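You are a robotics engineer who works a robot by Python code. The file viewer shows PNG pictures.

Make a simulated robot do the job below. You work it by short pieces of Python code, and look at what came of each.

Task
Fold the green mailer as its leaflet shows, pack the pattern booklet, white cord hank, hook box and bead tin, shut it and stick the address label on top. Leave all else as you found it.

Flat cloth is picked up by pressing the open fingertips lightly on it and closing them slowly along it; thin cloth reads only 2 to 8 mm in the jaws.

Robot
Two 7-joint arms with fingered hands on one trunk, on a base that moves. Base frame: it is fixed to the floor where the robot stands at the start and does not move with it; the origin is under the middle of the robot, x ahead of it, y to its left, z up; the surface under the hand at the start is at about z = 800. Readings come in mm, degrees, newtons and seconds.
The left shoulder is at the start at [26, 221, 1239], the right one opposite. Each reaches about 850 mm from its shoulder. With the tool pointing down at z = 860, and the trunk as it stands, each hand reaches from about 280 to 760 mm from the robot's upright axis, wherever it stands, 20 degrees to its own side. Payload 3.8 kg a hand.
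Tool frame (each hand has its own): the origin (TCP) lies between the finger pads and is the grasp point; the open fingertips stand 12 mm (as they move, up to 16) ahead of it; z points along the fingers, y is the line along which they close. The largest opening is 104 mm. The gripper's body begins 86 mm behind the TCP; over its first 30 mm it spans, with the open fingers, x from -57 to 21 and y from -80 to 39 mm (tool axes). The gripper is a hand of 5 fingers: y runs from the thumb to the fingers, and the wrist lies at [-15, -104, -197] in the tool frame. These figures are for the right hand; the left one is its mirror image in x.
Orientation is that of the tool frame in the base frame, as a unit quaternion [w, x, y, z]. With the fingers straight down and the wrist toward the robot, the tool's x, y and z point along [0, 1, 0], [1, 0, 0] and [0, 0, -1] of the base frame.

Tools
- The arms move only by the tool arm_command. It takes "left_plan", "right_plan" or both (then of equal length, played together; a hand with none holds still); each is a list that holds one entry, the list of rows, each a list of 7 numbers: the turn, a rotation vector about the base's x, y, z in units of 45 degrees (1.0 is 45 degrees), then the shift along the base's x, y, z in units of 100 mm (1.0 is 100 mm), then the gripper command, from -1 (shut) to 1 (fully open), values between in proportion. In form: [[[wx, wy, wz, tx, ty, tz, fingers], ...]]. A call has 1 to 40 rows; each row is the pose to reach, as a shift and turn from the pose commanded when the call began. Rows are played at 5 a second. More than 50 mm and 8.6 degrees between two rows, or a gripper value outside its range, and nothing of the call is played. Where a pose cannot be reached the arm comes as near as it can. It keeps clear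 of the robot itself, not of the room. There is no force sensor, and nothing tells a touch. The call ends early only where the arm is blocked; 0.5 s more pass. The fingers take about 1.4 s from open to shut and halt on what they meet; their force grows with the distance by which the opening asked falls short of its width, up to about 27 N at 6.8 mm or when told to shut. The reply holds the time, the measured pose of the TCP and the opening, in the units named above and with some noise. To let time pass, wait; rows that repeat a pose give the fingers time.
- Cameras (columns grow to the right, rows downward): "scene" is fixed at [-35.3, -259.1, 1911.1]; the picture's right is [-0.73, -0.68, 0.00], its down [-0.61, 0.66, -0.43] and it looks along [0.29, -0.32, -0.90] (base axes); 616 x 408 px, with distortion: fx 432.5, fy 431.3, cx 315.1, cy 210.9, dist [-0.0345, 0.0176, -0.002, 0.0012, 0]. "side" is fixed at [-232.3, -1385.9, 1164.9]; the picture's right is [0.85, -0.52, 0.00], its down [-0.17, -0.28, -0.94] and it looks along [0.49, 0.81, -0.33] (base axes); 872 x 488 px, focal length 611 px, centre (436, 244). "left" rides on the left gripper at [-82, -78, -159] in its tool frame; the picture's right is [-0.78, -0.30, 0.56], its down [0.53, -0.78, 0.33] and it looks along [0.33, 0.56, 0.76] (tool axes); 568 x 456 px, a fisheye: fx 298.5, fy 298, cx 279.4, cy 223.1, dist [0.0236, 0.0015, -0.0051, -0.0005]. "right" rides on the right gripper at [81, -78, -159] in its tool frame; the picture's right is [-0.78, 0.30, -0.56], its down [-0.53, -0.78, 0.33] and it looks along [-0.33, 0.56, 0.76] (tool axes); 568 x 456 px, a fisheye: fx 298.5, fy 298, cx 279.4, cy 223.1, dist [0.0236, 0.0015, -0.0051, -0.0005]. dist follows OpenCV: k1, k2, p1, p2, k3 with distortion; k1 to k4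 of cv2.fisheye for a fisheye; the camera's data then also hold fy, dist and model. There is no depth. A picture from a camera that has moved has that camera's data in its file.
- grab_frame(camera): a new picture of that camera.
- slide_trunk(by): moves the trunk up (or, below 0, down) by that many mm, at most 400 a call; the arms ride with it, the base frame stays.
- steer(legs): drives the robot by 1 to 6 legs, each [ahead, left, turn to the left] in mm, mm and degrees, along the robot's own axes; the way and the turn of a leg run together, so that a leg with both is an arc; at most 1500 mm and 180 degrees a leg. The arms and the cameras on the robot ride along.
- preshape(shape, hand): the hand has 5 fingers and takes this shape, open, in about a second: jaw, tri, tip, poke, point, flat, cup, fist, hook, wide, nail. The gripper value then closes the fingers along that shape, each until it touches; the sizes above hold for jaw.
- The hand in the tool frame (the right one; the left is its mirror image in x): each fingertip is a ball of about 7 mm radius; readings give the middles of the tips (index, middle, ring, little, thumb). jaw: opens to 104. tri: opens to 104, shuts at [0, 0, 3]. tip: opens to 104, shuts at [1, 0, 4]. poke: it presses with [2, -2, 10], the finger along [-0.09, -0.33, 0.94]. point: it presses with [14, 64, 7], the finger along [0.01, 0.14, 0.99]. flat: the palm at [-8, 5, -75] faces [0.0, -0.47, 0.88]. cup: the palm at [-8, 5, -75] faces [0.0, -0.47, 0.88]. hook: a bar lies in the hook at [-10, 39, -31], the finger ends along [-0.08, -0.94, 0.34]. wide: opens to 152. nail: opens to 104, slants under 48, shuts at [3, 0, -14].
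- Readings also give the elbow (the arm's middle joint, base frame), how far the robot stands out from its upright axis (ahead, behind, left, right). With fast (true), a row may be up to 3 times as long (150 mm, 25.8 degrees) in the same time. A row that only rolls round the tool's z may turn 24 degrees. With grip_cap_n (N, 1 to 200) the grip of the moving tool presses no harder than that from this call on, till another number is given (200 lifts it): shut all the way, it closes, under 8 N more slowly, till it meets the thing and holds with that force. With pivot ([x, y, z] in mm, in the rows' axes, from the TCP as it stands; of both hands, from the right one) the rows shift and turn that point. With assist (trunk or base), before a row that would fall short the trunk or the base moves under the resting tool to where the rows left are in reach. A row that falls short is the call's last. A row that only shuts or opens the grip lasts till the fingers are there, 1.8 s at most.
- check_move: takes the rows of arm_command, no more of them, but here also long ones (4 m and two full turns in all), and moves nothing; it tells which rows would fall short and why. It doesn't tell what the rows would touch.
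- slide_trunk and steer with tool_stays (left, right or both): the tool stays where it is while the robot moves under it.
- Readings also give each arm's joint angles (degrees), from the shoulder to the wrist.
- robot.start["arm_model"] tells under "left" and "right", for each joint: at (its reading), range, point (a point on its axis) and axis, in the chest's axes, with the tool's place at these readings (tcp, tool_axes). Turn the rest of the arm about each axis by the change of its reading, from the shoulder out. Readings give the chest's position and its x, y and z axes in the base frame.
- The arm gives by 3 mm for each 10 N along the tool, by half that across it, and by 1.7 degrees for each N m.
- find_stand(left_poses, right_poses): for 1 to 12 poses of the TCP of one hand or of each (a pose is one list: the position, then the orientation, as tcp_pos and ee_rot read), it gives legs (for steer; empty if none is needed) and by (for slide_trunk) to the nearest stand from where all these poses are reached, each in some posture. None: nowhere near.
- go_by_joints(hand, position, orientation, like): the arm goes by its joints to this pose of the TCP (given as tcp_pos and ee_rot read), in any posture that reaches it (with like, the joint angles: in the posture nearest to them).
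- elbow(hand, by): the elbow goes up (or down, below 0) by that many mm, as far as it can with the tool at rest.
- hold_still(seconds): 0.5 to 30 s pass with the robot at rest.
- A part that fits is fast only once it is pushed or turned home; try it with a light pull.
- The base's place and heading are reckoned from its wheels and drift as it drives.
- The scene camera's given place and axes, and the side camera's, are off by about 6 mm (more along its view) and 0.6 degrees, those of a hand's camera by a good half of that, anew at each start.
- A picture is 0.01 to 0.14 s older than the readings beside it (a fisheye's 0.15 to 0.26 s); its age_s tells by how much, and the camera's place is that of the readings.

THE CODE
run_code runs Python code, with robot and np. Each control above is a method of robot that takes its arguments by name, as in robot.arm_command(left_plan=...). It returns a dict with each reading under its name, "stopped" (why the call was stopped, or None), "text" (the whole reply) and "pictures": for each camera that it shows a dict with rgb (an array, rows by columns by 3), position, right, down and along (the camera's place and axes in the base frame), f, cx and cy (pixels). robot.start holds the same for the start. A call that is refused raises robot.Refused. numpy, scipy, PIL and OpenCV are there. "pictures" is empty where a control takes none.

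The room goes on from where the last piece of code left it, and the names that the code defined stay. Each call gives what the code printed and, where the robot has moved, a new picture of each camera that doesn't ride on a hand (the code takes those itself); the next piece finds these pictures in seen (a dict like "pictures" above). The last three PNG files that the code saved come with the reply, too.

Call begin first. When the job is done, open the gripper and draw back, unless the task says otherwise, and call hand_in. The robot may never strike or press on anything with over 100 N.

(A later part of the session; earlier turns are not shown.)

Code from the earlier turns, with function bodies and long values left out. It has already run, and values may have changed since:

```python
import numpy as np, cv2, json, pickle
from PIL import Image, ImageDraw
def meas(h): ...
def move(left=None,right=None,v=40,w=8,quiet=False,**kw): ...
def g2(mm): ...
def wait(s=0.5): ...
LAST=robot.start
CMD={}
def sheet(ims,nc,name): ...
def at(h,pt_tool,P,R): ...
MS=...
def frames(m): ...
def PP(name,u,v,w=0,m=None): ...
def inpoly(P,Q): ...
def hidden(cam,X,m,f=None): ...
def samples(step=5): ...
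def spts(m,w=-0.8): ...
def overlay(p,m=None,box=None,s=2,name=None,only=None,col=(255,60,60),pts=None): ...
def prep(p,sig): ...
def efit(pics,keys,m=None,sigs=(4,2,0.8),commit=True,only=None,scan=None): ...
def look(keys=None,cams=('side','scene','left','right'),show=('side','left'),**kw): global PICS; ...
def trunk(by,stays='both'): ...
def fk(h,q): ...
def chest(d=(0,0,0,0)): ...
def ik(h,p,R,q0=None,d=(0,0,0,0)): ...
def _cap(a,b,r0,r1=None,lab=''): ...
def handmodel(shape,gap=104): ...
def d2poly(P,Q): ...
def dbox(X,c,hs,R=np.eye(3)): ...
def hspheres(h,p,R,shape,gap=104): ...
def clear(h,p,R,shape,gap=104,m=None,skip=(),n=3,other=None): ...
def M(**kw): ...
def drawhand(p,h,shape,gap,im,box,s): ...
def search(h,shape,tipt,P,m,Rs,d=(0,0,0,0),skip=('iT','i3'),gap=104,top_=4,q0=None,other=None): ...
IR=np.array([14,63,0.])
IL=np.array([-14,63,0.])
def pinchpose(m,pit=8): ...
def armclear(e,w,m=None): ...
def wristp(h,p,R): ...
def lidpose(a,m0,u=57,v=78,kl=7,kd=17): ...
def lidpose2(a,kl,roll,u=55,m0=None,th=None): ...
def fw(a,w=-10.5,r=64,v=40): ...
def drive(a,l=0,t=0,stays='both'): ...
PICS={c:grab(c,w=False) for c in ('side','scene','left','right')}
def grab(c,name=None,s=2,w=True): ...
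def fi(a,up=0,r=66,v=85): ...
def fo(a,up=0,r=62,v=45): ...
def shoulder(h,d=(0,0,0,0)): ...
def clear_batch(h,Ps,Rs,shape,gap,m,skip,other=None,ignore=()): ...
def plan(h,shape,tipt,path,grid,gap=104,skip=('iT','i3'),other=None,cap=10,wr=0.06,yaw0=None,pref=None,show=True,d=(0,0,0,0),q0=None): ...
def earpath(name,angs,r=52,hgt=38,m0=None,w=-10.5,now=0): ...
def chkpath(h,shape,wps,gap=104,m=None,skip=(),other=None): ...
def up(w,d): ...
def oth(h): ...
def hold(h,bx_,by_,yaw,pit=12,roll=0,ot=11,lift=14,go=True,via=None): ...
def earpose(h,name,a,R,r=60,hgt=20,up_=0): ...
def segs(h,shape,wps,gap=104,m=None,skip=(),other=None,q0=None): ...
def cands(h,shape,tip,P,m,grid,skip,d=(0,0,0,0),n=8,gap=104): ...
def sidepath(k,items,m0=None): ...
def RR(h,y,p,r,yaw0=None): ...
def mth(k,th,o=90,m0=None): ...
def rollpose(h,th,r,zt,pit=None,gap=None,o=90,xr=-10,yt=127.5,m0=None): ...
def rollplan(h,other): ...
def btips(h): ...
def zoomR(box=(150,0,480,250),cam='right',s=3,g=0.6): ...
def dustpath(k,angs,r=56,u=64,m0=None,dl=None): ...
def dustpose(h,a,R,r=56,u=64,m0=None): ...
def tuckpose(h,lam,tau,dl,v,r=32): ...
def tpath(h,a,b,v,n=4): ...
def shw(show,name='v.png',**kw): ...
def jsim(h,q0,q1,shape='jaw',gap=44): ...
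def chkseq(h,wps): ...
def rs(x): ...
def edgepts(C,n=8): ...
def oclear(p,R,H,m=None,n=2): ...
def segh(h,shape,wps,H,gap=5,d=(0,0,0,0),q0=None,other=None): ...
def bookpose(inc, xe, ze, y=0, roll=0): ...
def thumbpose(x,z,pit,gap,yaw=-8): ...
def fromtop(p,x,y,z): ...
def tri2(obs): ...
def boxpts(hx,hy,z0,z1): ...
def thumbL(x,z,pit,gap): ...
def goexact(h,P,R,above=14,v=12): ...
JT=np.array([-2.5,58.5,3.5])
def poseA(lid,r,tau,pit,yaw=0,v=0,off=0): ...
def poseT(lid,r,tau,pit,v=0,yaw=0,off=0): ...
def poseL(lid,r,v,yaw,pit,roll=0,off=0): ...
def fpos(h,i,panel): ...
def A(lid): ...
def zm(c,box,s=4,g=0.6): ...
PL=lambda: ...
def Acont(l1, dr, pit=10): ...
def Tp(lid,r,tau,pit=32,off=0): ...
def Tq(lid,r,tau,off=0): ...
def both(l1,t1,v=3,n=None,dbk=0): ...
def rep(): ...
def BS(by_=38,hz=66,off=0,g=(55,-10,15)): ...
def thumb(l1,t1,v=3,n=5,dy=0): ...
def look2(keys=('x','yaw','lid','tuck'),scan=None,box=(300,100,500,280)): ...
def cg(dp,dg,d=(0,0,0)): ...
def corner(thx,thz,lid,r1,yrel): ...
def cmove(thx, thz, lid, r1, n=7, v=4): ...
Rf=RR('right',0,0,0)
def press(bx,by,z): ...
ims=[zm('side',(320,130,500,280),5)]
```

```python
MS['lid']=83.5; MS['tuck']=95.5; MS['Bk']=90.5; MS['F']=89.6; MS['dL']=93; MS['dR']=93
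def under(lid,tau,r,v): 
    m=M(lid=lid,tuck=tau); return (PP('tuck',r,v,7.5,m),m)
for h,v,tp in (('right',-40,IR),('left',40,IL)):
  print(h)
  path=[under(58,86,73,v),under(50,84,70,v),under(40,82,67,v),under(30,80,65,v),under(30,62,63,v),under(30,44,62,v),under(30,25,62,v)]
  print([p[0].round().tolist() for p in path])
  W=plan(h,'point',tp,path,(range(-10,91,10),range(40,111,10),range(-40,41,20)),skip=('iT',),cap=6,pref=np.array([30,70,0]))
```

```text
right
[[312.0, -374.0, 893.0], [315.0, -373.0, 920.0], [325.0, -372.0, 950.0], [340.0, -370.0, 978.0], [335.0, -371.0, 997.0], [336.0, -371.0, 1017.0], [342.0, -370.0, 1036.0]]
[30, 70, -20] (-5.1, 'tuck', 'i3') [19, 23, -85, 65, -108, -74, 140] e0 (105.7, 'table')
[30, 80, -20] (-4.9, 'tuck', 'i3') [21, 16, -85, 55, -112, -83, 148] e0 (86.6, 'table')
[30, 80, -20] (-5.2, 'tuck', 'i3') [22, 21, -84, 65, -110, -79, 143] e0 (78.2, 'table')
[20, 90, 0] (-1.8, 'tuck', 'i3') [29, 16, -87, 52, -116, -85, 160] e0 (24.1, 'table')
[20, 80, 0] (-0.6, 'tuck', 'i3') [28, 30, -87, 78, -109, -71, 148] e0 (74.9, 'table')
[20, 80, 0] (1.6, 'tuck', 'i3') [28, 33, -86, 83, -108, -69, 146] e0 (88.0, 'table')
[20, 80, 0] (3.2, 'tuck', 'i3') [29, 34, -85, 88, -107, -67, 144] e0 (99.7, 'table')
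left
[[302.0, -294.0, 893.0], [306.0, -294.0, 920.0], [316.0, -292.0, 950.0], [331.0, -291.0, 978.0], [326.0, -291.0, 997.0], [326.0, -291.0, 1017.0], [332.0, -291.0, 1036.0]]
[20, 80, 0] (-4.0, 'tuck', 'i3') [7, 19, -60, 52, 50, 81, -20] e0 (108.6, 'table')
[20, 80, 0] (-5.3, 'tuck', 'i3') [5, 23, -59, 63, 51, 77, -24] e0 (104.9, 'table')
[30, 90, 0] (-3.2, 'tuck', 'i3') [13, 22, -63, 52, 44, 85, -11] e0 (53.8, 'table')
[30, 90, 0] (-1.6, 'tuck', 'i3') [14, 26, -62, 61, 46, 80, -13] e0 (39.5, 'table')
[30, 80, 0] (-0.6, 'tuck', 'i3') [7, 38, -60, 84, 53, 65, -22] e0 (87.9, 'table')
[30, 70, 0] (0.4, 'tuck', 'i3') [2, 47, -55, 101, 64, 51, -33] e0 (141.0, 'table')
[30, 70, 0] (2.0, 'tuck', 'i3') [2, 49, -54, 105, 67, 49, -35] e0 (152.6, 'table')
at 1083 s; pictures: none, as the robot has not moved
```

```python
VT=25
def Tn(lid,r,tau,pit=42,off=0,v=None): return poseT(lid,r,tau,pit,v=VT if v is None else v,off=off)[0]
wt=Tn(83.5,6,95.5,off=12); print(PP('tuck',6,VT,-10.7,MS), ((PP('tuck',6,VT,-10.7,MS)-frames(MS)['base'][1])@frames(MS)['base'][0]).round(1))
wR=[up(CMD['right'],[0,0,25]),up(wt,[0,0,35]),wt]
segs('right','jaw',wR,gap=104,other=('left',*meas('left'),'tip',104))
wb1=BS(36,66,off=9); wL=[up(wb1,[0,0,60]),up(wb1,[0,0,22]),wb1]
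segs('left','tip',wL,gap=104,other=('right',*wt,'jaw',104))
for lid in (83,70,57): print(lid,clear('right',*Tn(lid,6,102,off=-5),'jaw',104,M(lid=lid,tuck=102),skip=('tT','t3'),other=('left',*BS(36,66),'tip',104)))
move(right=wR,v=14,quiet=True); move(left=wL,v=14,quiet=True); wait(0.5)
eL=meas('left')[0]-CMD['left'][0]; eR=meas('right')[0]-CMD['right'][0]; print(eL.round(1),eR.round(1))
wb=BS(36,66,off=-1.0); move(left=[(wb[0]-eL,wb[1])],v=3,quiet=True); wait(0.5); print(btips('left')[[0,4]],btips('right')[4])
PICS['side']=grab('side'); PICS['right']=grab('right',w=False)
sheet([zm('side',(300,120,480,270),5),zm('right',(0,130,400,456),2.3)],2,'c.png')
```

```text
[ 308.57579834 -308.43708177  889.70366377] [-82.   25.   86.4]
  [276, -327, 936] (12.6, 'lid', 'mT') [28, 15, -62, 110, 0, -88, 58] e0 (248.4, 'lid')
  [339, -305, 965] (27.1, 'lid', 'tT') [30, 18, -79, 102, -46, -71, 86] e0 (207.4, 'lid')
  [339, -305, 930] (11.0, 'F', 'tT') [29, 17, -81, 96, -49, -69, 91] e0 (187.7, 'lid')
  [447, -236, 942] (44.5, 'Bk', 'iT') [58, 28, -57, 58, 82, -68, -25] e0 (238.2, 'oL')
  [447, -236, 904] (11.6, 'Bk', 'iT') [56, 26, -57, 52, 82, -65, -30] e0 (201.3, 'oL')
  [447, -236, 882] (5.6, 'oL', 'tT') [55, 23, -58, 47, 83, -63, -33] e0 (180.0, 'oL')
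83 [(9.2, 'lid', 't2'), (9.2, 'tuck', 't2'), (22.4, 'F', 't2')]
70 [(10.8, 'lid', 't2'), (10.8, 'tuck', 't2'), (44.7, 'o:cam', 'i1')]
57 [(12.4, 'lid', 't2'), (12.5, 'tuck', 't2'), (34.7, 'o:cam', 'i1')]
[1.6 0.9 1. ] [0.  0.  1.4]
[[ 86.5  36.   65.5]
 [ 20.8 130.   85.7]] [-94.3  24.5  87.7]
at 1091 s; pictures: scene, side, c.png
```

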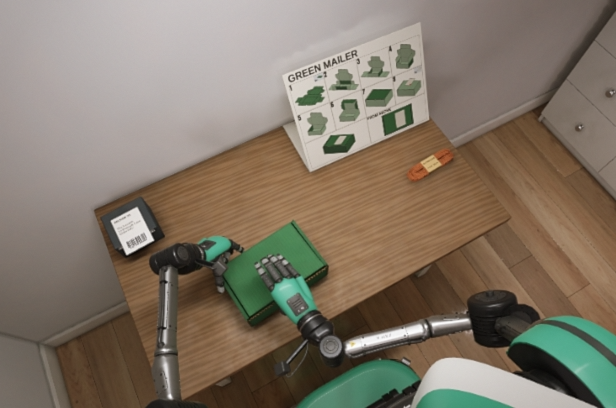

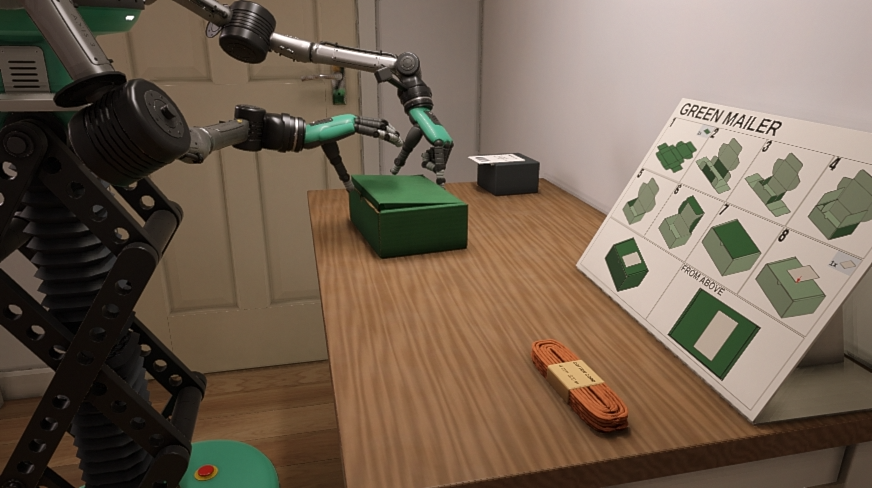

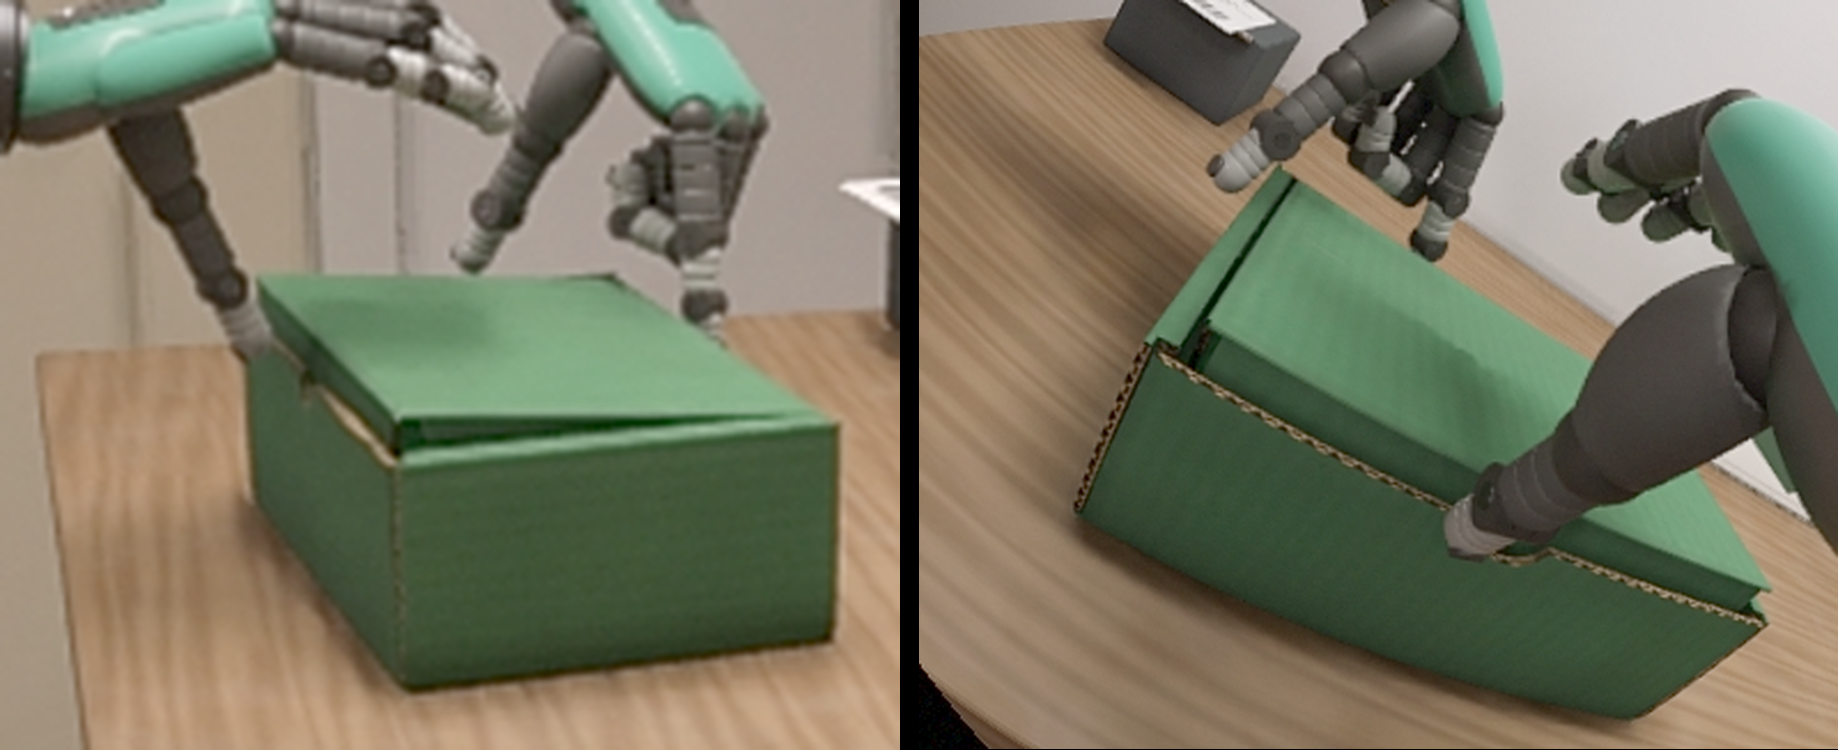

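```python
def Te(lid,r,tau,off,**k): w=Tn(lid,r,tau,off=off,**k); return (w[0]-eR,w[1])
move(right=[Te(83.5,7.5,95.5,2),Te(83.5,7.5,95.5,-7)],v=3,quiet=True,grip_cap_n=8); wait(1.0); print(btips('right')[4],btips('left')[0])
move(right=[Te(l,7.5,np.interp(l,[72,83.5],[102,95.5]),-7) for l in (81,78,75,72)],v=3,quiet=True); wait(0.5); print(btips('right')[4],btips('left')[0])
MS['lid']=73; MS['tuck']=101
look2(scan={'lid':np.arange(68,86,2),'tuck':np.arange(94,108,3)})
```

```text
[-76.2  25.1  82.7] [87.6 35.3 65.7]
[-70.9  27.1 113.8] [89.  34.4 65.5]
fit {'x': 399.3, 'yaw': 5.5, 'lid': 73.3, 'tuck': 101.7} score 335.2
L [-9.  36.8  7.5] T [  5.3  26.2 -11.2]
tip outer [-75.1   0.   44.7] F top inner [-75.4   0.   76.4] thumb [-77.7  26.2 113.8]
fingers on lid [ 94.2  33.  -92.7] [ 93.   16.6 -92.9] gap 102.2 [[5.8, 58.5, 3.5], [-10.7, 59.0, 4.1], [-27.5, 59.1, 0.2], [-42.8, 56.9, -18.7], [1.0, -58.6, 1.7]]
at 1097 s; pictures: scene, side, c.png
```

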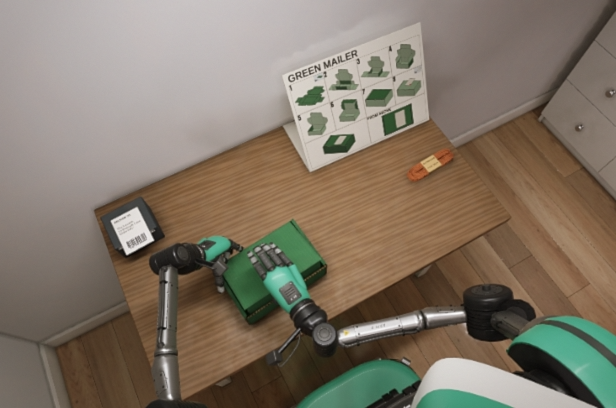

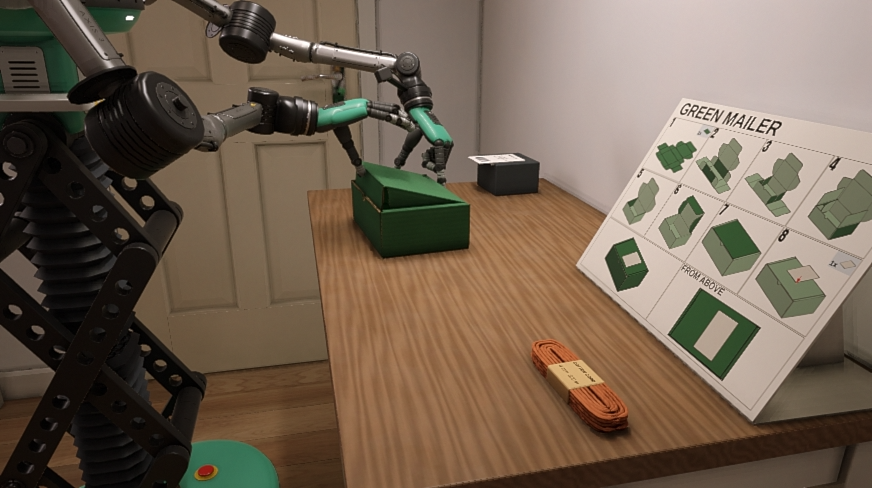

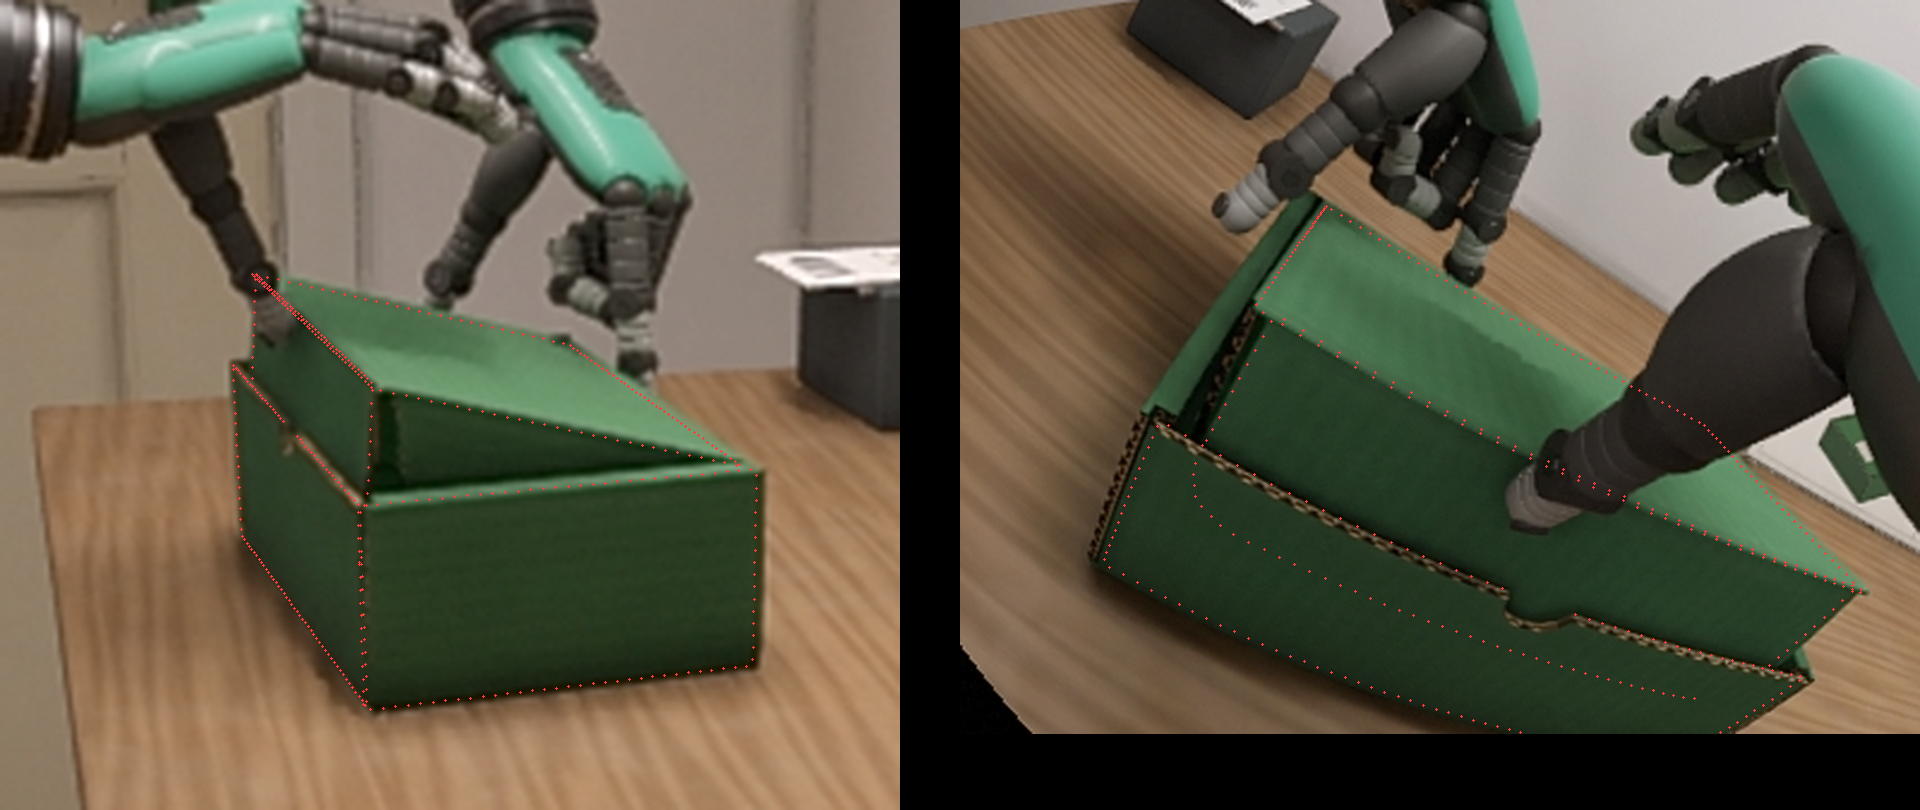

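```python
a=fpos('right',4,'tuck'); Pa=PP('tuck',*a); c=CMD['right']
W=[up(c,PP('tuck',a[0]+2*t,a[1],a[2]+4*min(1,3*t),M(lid=73.3-19*t,tuck=101.7))-Pa) for t in np.linspace(0,1,9)[1:]]
move(right=W,v=4,quiet=True); wait(0.5); print(btips('right')[4],btips('left')[0])
MS['lid']=56; MS['tuck']=90
look2(scan={'lid':np.arange(50,72,2),'tuck':np.arange(78,108,3)})
```

```text
[-55.4  24.4 163.9] [80.8 40.3 66.8]
fit {'x': 399.8, 'yaw': 6.9, 'lid': 51.2, 'tuck': 104.1} score 272.6
L [-10.4  38.3   2.8] T [ 10.5  25.8 -11.9]
tip outer [-73.3  -0.  102.4] F top inner [-75.4   0.   76.4] thumb [-55.2  25.8 163.9]
fingers on lid [ 133.1   31.6 -103.1] [ 132.4   15.1 -103.5] gap 93.9 [[5.8, 58.5, 3.5], [-10.7, 59.0, 4.1], [-27.5, 59.1, 0.2], [-42.8, 56.9, -18.7], [-0.2, -58.1, 0.7]]
at 1102 s; pictures: scene, side, c.png
```

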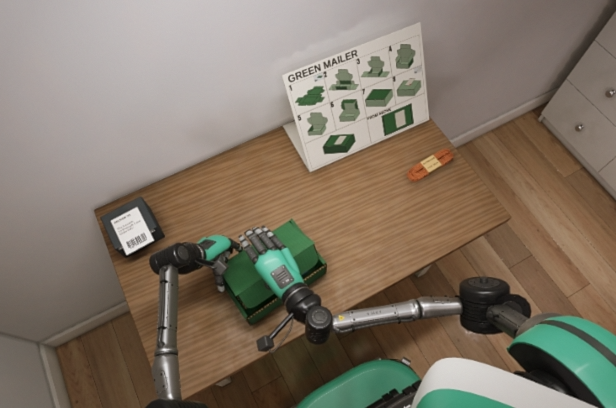

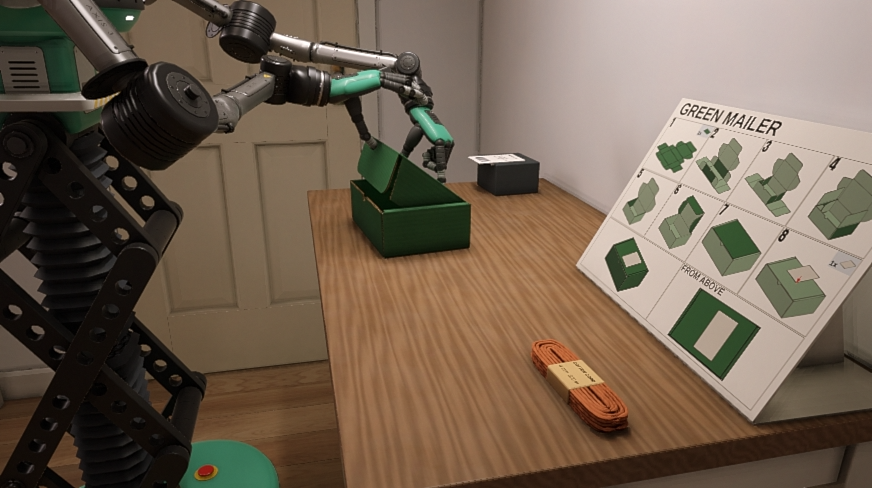

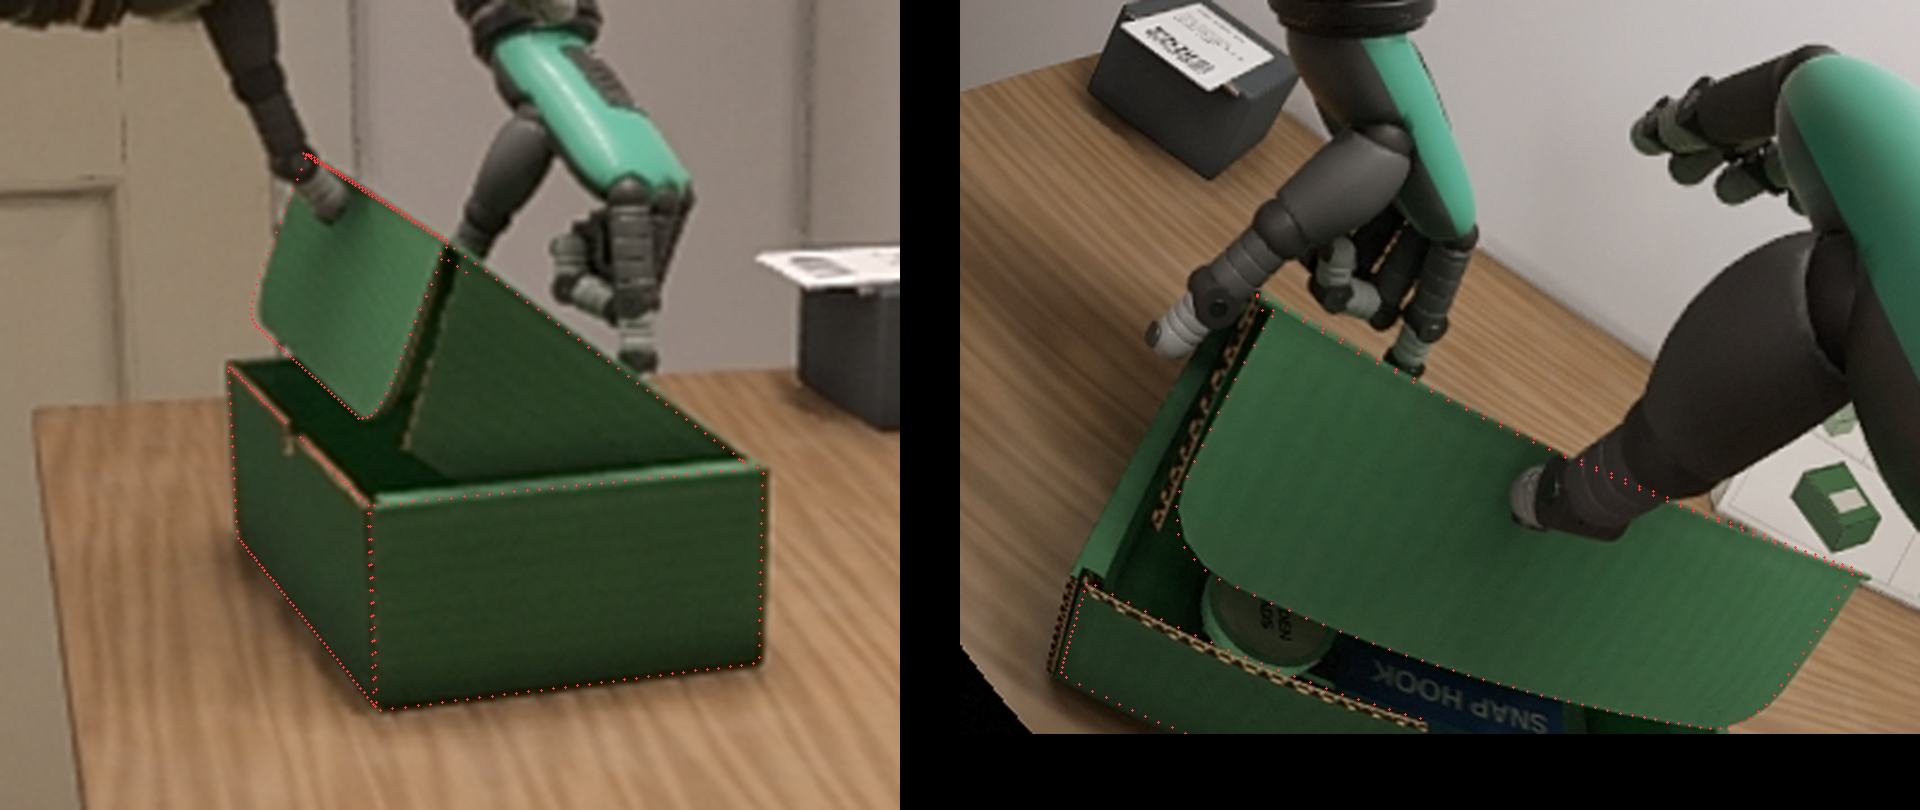

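```python
nt=frames(MS)['tuck'][0][:,2]
move(right=[up(CMD['right'],-nt*10+[0,0,3]),up(CMD['right'],-nt*30+[0,0,8])],v=3,quiet=True); wait(1)
look2(scan={'lid':np.arange(40,72,2),'tuck':np.arange(78,110,3)})
```

```text
fit {'x': 392.7, 'yaw': 9.0, 'lid': 65.8, 'tuck': 93.6} score 300.6
L [-16.6  31.    3.2] T [-35.4  28.2 -27.2]
tip outer [-88.    0.   67.9] F top inner [-75.4  -0.   76.4] thumb [-72.9  28.2 178.8]
fingers on lid [ 126.8   30.3 -142.3] [ 126.6   13.8 -142.3] gap 103.9 [[5.8, 58.5, 3.5], [-10.7, 59.0, 4.1], [-27.5, 59.1, 0.2], [-42.8, 56.9, -18.7], [0.3, -59.7, 1.7]]
at 1108 s; pictures: scene, side, c.png
```

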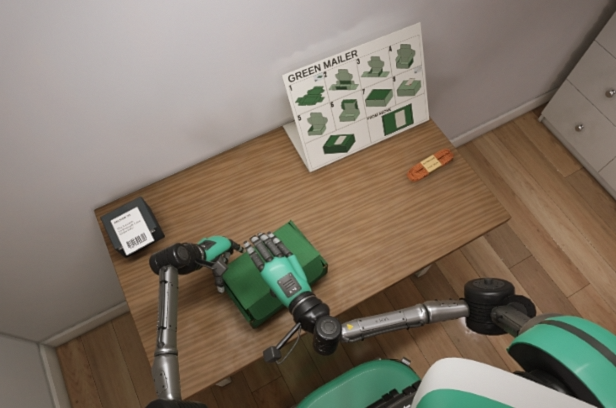

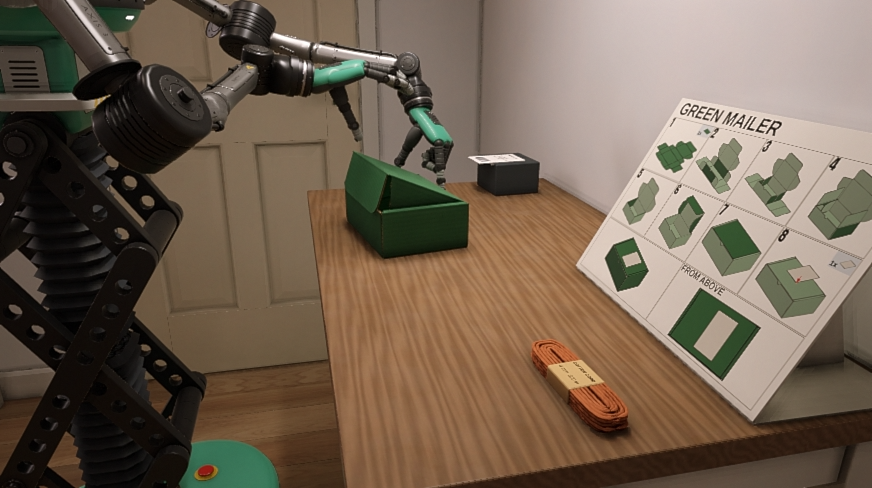

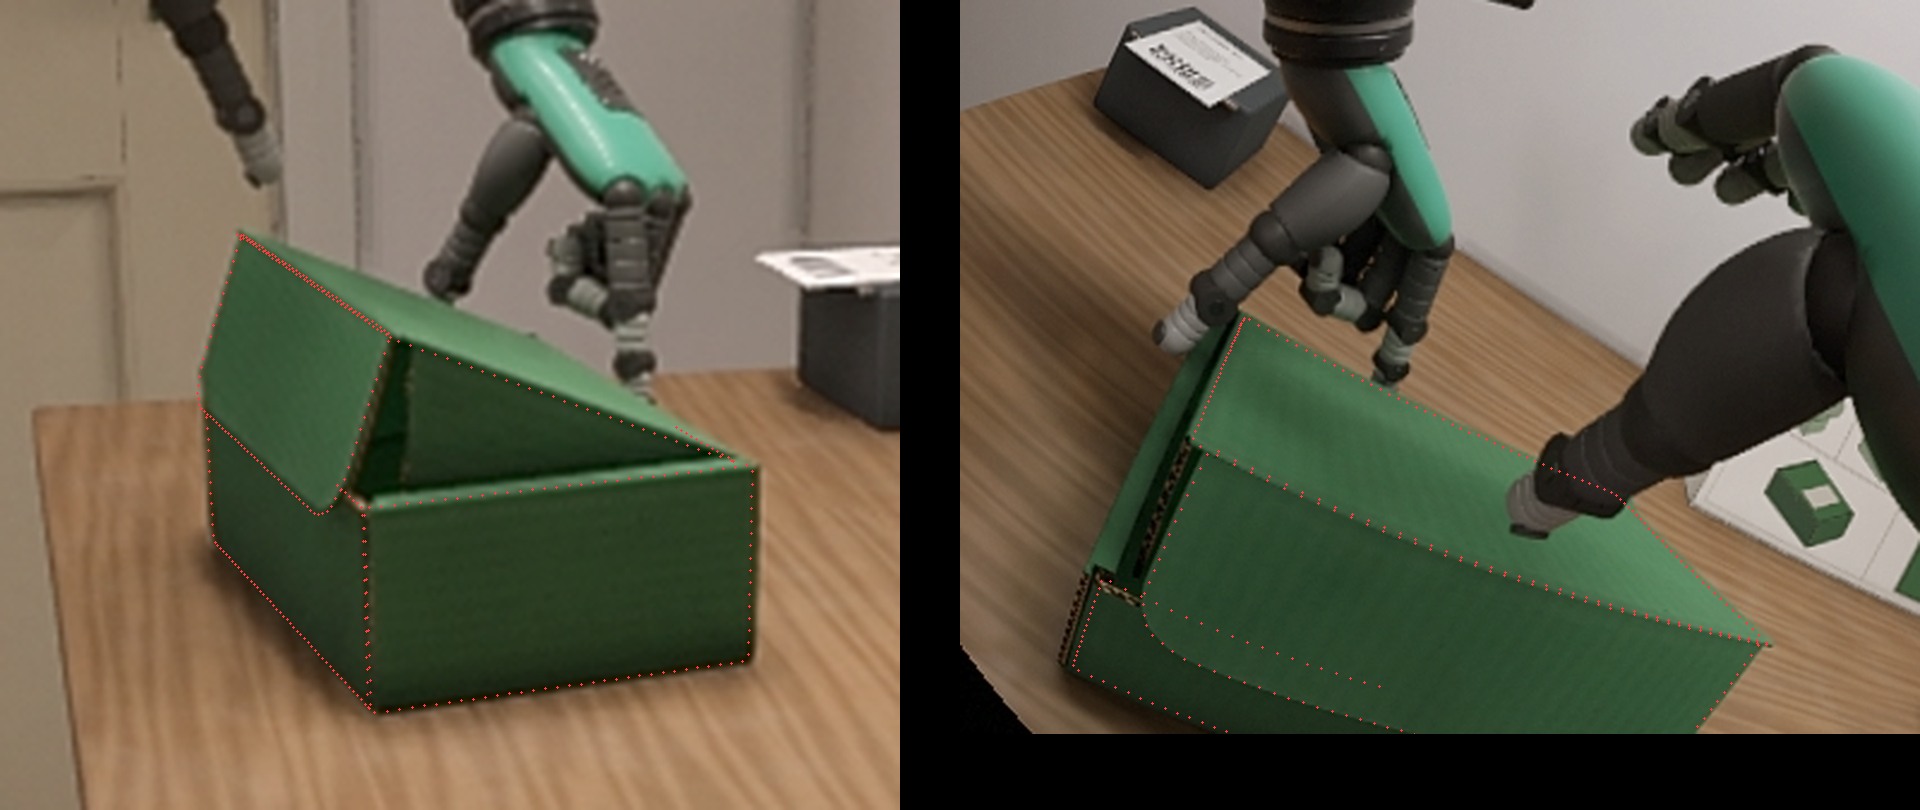

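```python
look(['x','y','yaw','Bk','F','lid','tuck'],cams=('side','scene','left','right'),show=('side','left'))
GT=58; TTg=np.array([0,-(GT/2+7),2.5]); VT=15
def Up(P,pit,yaw=10): R=RR('right',yaw,pit,0); return (at('right',TTg,P,R),R)
def und(lid,tau,r,w=7.5): m=M(lid=lid,tuck=tau); return PP('tuck',r,VT,w,m),m
for pit in (75,85):
 for dz in (0,-100):
  print(pit,dz); q=None
  for P,m in [(PP('base',-100,VT,52),MS),(PP('base',-86.5,VT,56),MS),und(55,90,74),und(45,88,70),und(32,86,66),und(32,60,62),und(32,28,60)]:
    w=Up(P,pit); q,e,pts=ik('right',*w,q,(0,0,0,dz)); print('  ',P.round(),q.round().astype(int).tolist(),round(e),pts[5].round(),clear('right',*w,'jaw',GT,m,skip=('tT',),n=2))
for yaw in (65,80):
  for roll in (0,15):
    w,m,P=poseL(32,135,42,yaw,0,roll); q,e,pts=ik('left',*w)
    print(yaw,roll,P.round(),q.round().astype(int).tolist(),round(e),[clear('left',*w,'tip',104,M(lid=32,tuck=t),skip=('iT',),n=2,other=('right',*Up(und(32,t,60)[0],80),'jaw',GT)) for t in (86,28)])
```

```text
fit {'x': 392.1, 'y': -322.1, 'yaw': 9.4, 'Bk': 89.7, 'F': 90.7, 'lid': 66.6, 'tuck': 93.1} score 532.8
75 0
   [ 291. -324.  855.] [22, 16, -87, 70, -104, -74, 136] 0 [  97. -408.  841.] [(3.2, 'tuck', 'mT'), (14.8, 'lid', 'rT')]
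   [ 304. -322.  859.] [23, 16, -86, 69, -104, -73, 137] 0 [ 111. -406.  845.] [(-8.0, 'tuck', 'mT'), (2.5, 'lid', 'rT')]
   [ 310. -321.  901.] [24, 20, -85, 80, -101, -69, 130] 0 [ 117. -405.  886.] [(-6.1, 'tuck', 't3'), (5.5, 'lid', 'mT')]
   [ 317. -319.  932.] [25, 23, -83, 87, -98, -66, 126] 0 [ 123. -404.  918.] [(-6.5, 'tuck', 't3'), (19.4, 'lid', 'mT')]
   [ 335. -317.  968.] [27, 24, -80, 92, -95, -63, 121] 0 [ 141. -401.  954.] [(-7.6, 'tuck', 't3'), (36.0, 'lid', 'mT')]
   [ 327. -318.  996.] [26, 26, -79, 99, -92, -61, 116] 0 [ 133. -402.  982.] [(-5.3, 'tuck', 't3'), (59.6, 'lid', 't3')]
   [ 332. -317. 1030.] [28, 27, -77, 105, -88, -59, 111] 0 [ 139. -401. 1015.] [(1.4, 'tuck', 't3'), (58.2, 'lid', 't3')]
75 -100
   [ 291. -324.  855.] [25, 27, -86, 96, -95, -69, 120] 0 [  97. -408.  841.] [(3.2, 'tuck', 'mT'), (14.8, 'lid', 'rT')]
   [ 304. -322.  859.] [27, 26, -85, 95, -94, -67, 120] 0 [ 111. -406.  845.] [(-8.0, 'tuck', 'mT'), (2.5, 'lid', 'rT')]
   [ 310. -321.  901.] [28, 28, -83, 103, -90, -65, 114] 0 [ 117. -405.  886.] [(-6.1, 'tuck', 't3'), (5.5, 'lid', 'mT')]
   [ 317. -319.  932.] [29, 29, -81, 107, -86, -62, 110] 0 [ 123. -404.  918.] [(-6.5, 'tuck', 't3'), (19.4, 'lid', 'mT')]
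   [ 335. -317.  968.] [32, 29, -78, 111, -80, -60, 105] 0 [ 141. -401.  954.] [(-7.6, 'tuck', 't3'), (36.0, 'lid', 'mT')]
   [ 327. -318.  996.] [32, 30, -77, 116, -76, -59, 100] 0 [ 133. -402.  982.] [(-5.3, 'tuck', 't3'), (59.6, 'lid', 't3')]
   [ 332. -317. 1030.] [35, 30, -74, 120, -70, -59, 94] 0 [ 139. -401. 1015.] [(1.4, 'tuck', 't3'), (58.2, 'lid', 't3')]
85 0
   [ 291. -324.  855.] [21, 10, -87, 55, -113, -85, 145] 0 [ 103. -406.  804.] [(15.4, 'tuck', 'mT'), (21.9, 'F', 't3')]
   [ 304. -322.  859.] [22, 9, -87, 54, -112, -84, 146] 0 [ 116. -404.  808.] [(3.8, 'tuck', 't3'), (8.4, 'F', 't3')]
   [ 310. -321.  901.] [24, 15, -86, 68, -111, -79, 139] 0 [ 122. -403.  850.] [(-4.9, 'tuck', 't3'), (15.3, 'F', 't3')]
   [ 317. -319.  932.] [25, 19, -84, 77, -109, -76, 135] 0 [ 129. -402.  881.] [(-5.7, 'tuck', 't3'), (31.2, 'lid', 'mT')]
   [ 335. -317.  968.] [27, 21, -82, 83, -106, -71, 131] 0 [ 146. -399.  918.] [(-6.1, 'tuck', 't3'), (46.9, 'lid', 'mT')]
   [ 327. -318.  996.] [27, 24, -81, 91, -104, -69, 126] 0 [ 139. -400.  945.] [(-2.8, 'tuck', 't3'), (60.0, 'lid', 't3')]
   [ 332. -317. 1030.] [28, 25, -79, 97, -101, -66, 122] 0 [ 144. -399.  979.] [(2.6, 'tuck', 't3'), (58.0, 'lid', 't3')]
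85 -100
   [ 291. -324.  855.] [27, 23, -90, 87, -104, -79, 128] 0 [ 103. -406.  804.] [(15.4, 'tuck', 'mT'), (21.9, 'F', 't3')]
   [ 304. -322.  859.] [29, 23, -90, 86, -103, -77, 128] 0 [ 116. -404.  808.] [(3.8, 'tuck', 't3'), (8.4, 'F', 't3')]
   [ 310. -321.  901.] [30, 26, -88, 94, -100, -74, 123] 0 [ 122. -403.  850.] [(-4.9, 'tuck', 't3'), (15.3, 'F', 't3')]
   [ 317. -319.  932.] [32, 27, -86, 100, -97, -71, 119] 0 [ 129. -402.  881.] [(-5.7, 'tuck', 't3'), (31.2, 'lid', 'mT')]
   [ 335. -317.  968.] [34, 28, -83, 104, -93, -67, 116] 0 [ 146. -399.  918.] [(-6.1, 'tuck', 't3'), (46.9, 'lid', 'mT')]
   [ 327. -318.  996.] [35, 29, -82, 110, -90, -66, 111] 0 [ 139. -400.  945.] [(-2.8, 'tuck', 't3'), (60.0, 'lid', 't3')]
   [ 332. -317. 1030.] [36, 30, -79, 114, -86, -64, 107] 0 [ 144. -399.  979.] [(2.6, 'tuck', 't3'), (58.0, 'lid', 't3')]
65 0 [ 398. -279.  999.] [44, 51, -51, 104, 73, -60, -16] 0 [[(-0.3, 'lid', 'i3'), (2.2, 'tuck', 'i3')], [(-0.3, 'lid', 'i3'), (2.3, 'tuck', 'i3')]]
65 15 [ 398. -279.  999.] [46, 47, -48, 91, 89, -67, -23] 0 [[(1.8, 'lid', 'i3'), (3.7, 'tuck', 'i3')], [(1.8, 'lid', 'i3'), (3.8, 'tuck', 'i3')]]
80 0 [ 398. -279.  999.] [48, 47, -50, 93, 85, -66, -39] 0 [[(-1.5, 'lid', 'i3'), (0.8, 'tuck', 'i3')], [(-1.5, 'lid', 'i3'), (0.9, 'tuck', 'i3')]]
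80 15 [ 398. -279.  999.] [51, 40, -49, 78, 94, -78, -42] 0 [[(0.8, 'lid', 'i3'), (2.4, 'tuck', 'i3')], [(0.8, 'lid', 'i3'), (2.5, 'tuck', 'i3')]]
at 1109 s; pictures: scene, side, v.png
```

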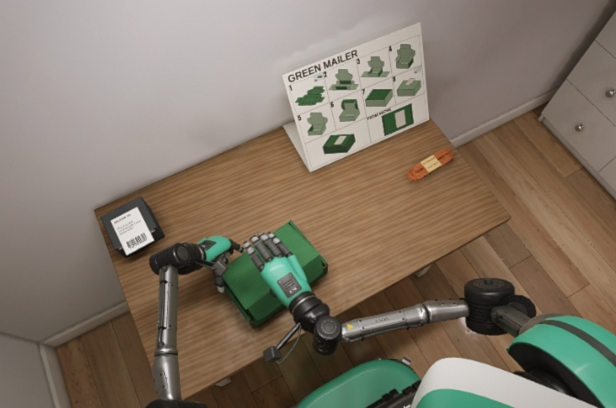

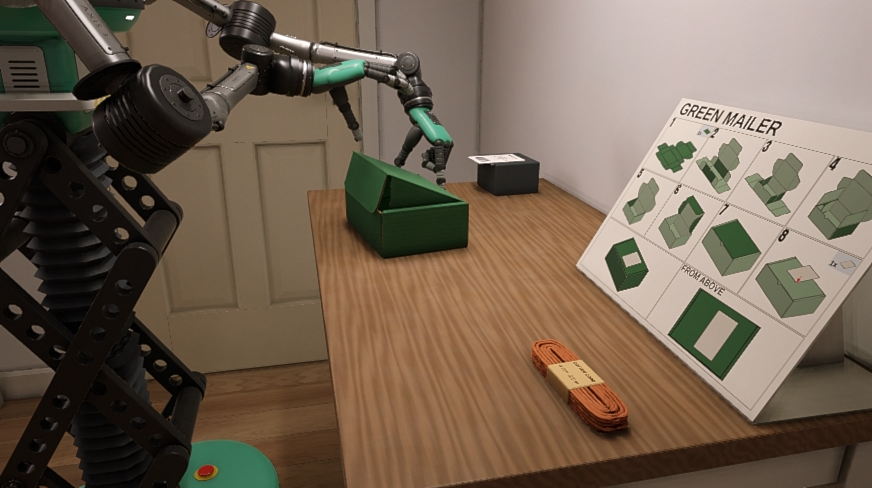

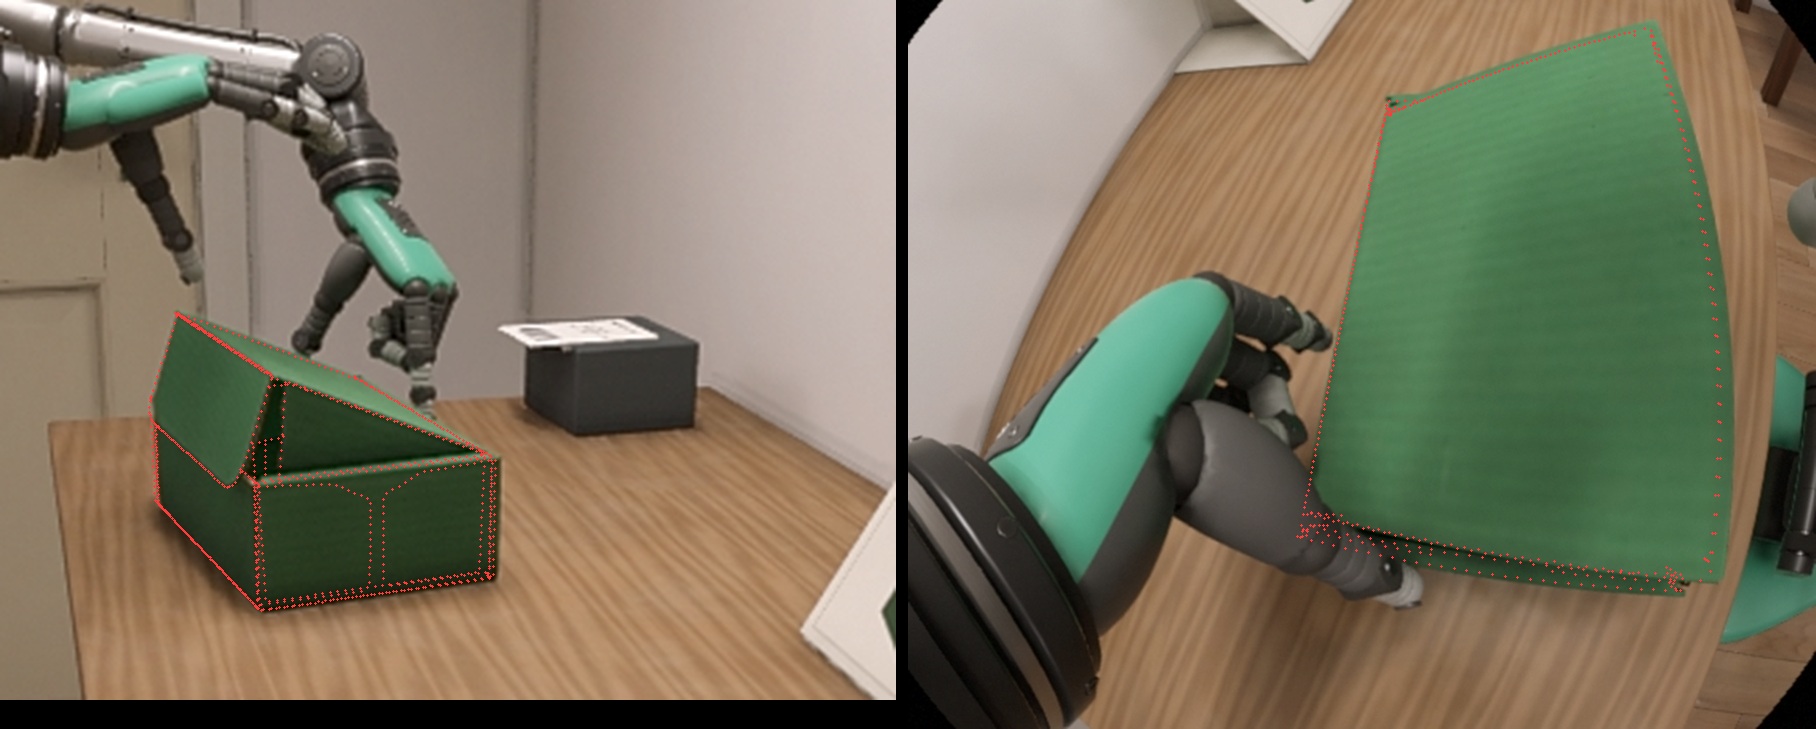

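```python
GT=64; TTg=np.array([0,-(GT/2+7),2.5]); VT=0
def Ub(x,z,pit=85): return Up(PP('base',x,VT,z),pit,yaw=8)
p,R=CMD['right']
wR=[(p+[-50,-8,0],R),(np.array([255,-335,985.]),RR('right',8,65,0)),(Ub(-125,100)[0],Ub(0,0)[1],g2(GT)),Ub(-120,54),Ub(-97,52)]
segs('right','jaw',wR,gap=80,other=('left',*meas('left'),'tip',104))
move(left=[up(CMD['left'],[5,3,0])],v=4,quiet=True)
move(right=wR[:1],v=15,quiet=True)
trunk(-90)
print(chkseq('right',wR[1:]+[Ub(-70,190)]))
```

```text
[309, -311, 1022] (38.9, 'o:cam', 'i2') [27, 20, -75, 115, -45, -76, 75] e0 (248.2, 'lid')
  [255, -335, 985] (63.6, 'o:cam', 'i3') [25, 32, -91, 109, -83, -71, 108] e0 (222.5, 'table')
  [270, -342, 942] (37.0, 'tuck', 'tT') [27, 21, -97, 78, -102, -88, 131] e0 (131.9, 'table')
  [275, -342, 896] (28.2, 'tuck', 'tT') [25, 14, -98, 62, -103, -91, 140] e0 (117.4, 'table')
  [297, -338, 894] (13.1, 'F', 'tT') [27, 11, -97, 57, -102, -90, 142] e0 (94.7, 'table')
None [-291.0, 165.0] []
left p [ 442.8 -231.5  883.7] err [2.2 3.1 2.7] ang 0.1 gap 99.3 tip q [60, 34, -56, 70, 82, -72, -19] elb [ 143.   -8. 1091.]
right p [ 310.  -309.8 1023.4] err [1.1 1.7 1.6] ang 0.1 gap 103.6 jaw q [33, 16, -70, 127, -38, -86, 61] elb [  67. -652.  970.]
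every row is in reach
right fingertips at the last pose, as now bent (base frame): [[215.0, -410.0, 1091.0], [215.0, -427.0, 1091.0], [211.0, -444.0, 1091.0], [192.0, -459.0, 1091.0], [203.0, -416.0, 973.0]]
at 1113 s; pictures: scene, side
```

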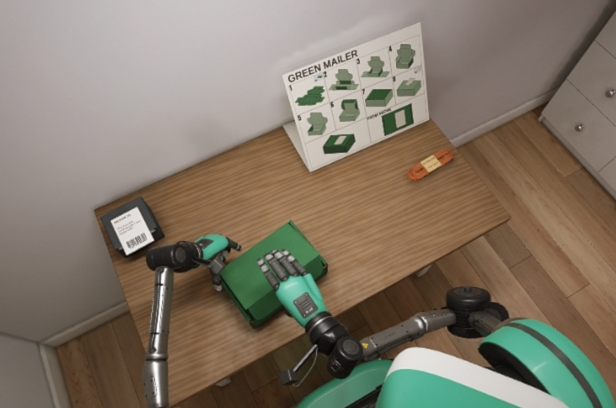

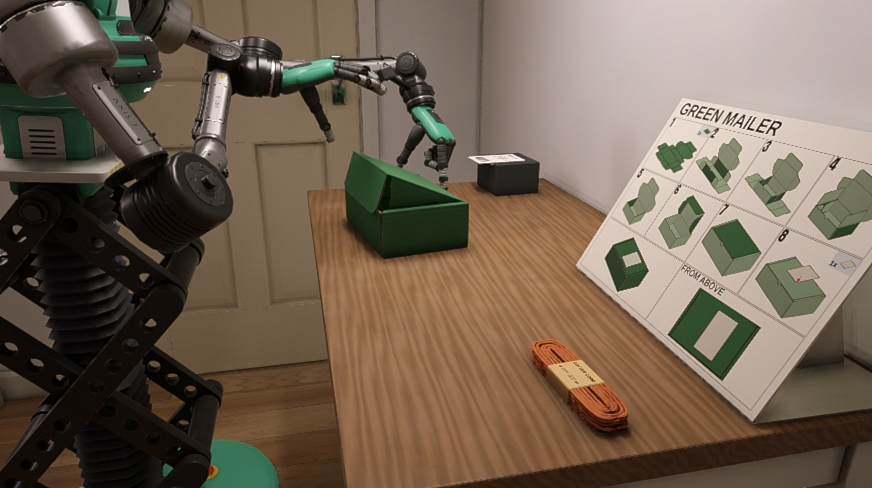

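```python
ok=move(right=wR[1:3],v=18,w=6,quiet=True)
ok=ok and move(right=wR[3:],v=10); wait(0.6)
eR=meas('right')[0]-CMD['right'][0]
print(btips('right')[[0,1,4]],LAST['right_fingertips'])
look2(keys=('x','y','yaw','lid','tuck'),scan={'lid':[64,66,68],'tuck':[91,94]},box=(280,100,480,280))
```

```text
left p [ 443.6 -232.7  882.7] err [3.  1.9 1.7] ang 0.1 gap 99.3 tip q [60, 34, -56, 70, 82, -72, -19] elb [ 140.  -11. 1089.]
right p [ 298.  -335.5  895.2] err [0.7 2.2 0.8] ang 0.1 gap 64.4 jaw q [29, 25, -90, 89, -104, -80, 126] elb [  35. -693.  965.]
[[-88.7   8.2 130.4]
 [-86.   -8.5 129.3]
 [-95.2   1.3  51.8]] [[5.5, 39.1, 3.8], [-11.4, 38.0, 4.2], [-28.3, 40.0, -0.9], [-41.3, 41.1, -11.6], [-0.4, -39.9, 3.3]]
fit {'x': 391.4, 'y': -322.0, 'yaw': 9.9, 'lid': 65.7, 'tuck': 94.4} score 277.3
L [-21.5  30.1  -0.5] T [93.9  1.8 -4.9]
tip outer [-86.1   0.   69.9] F top inner [-73.9   0.   76.4] thumb [-94.5   1.8  51.8]
fingers on lid [172.2   8.7  18. ] [169.5  -8.   18. ] gap 64.4 [[5.5, 39.1, 3.8], [-11.4, 38.0, 4.2], [-28.3, 40.0, -0.9], [-41.3, 41.1, -11.6], [-0.4, -39.9, 3.3]]
at 1118 s; pictures: scene, side, c.png
```

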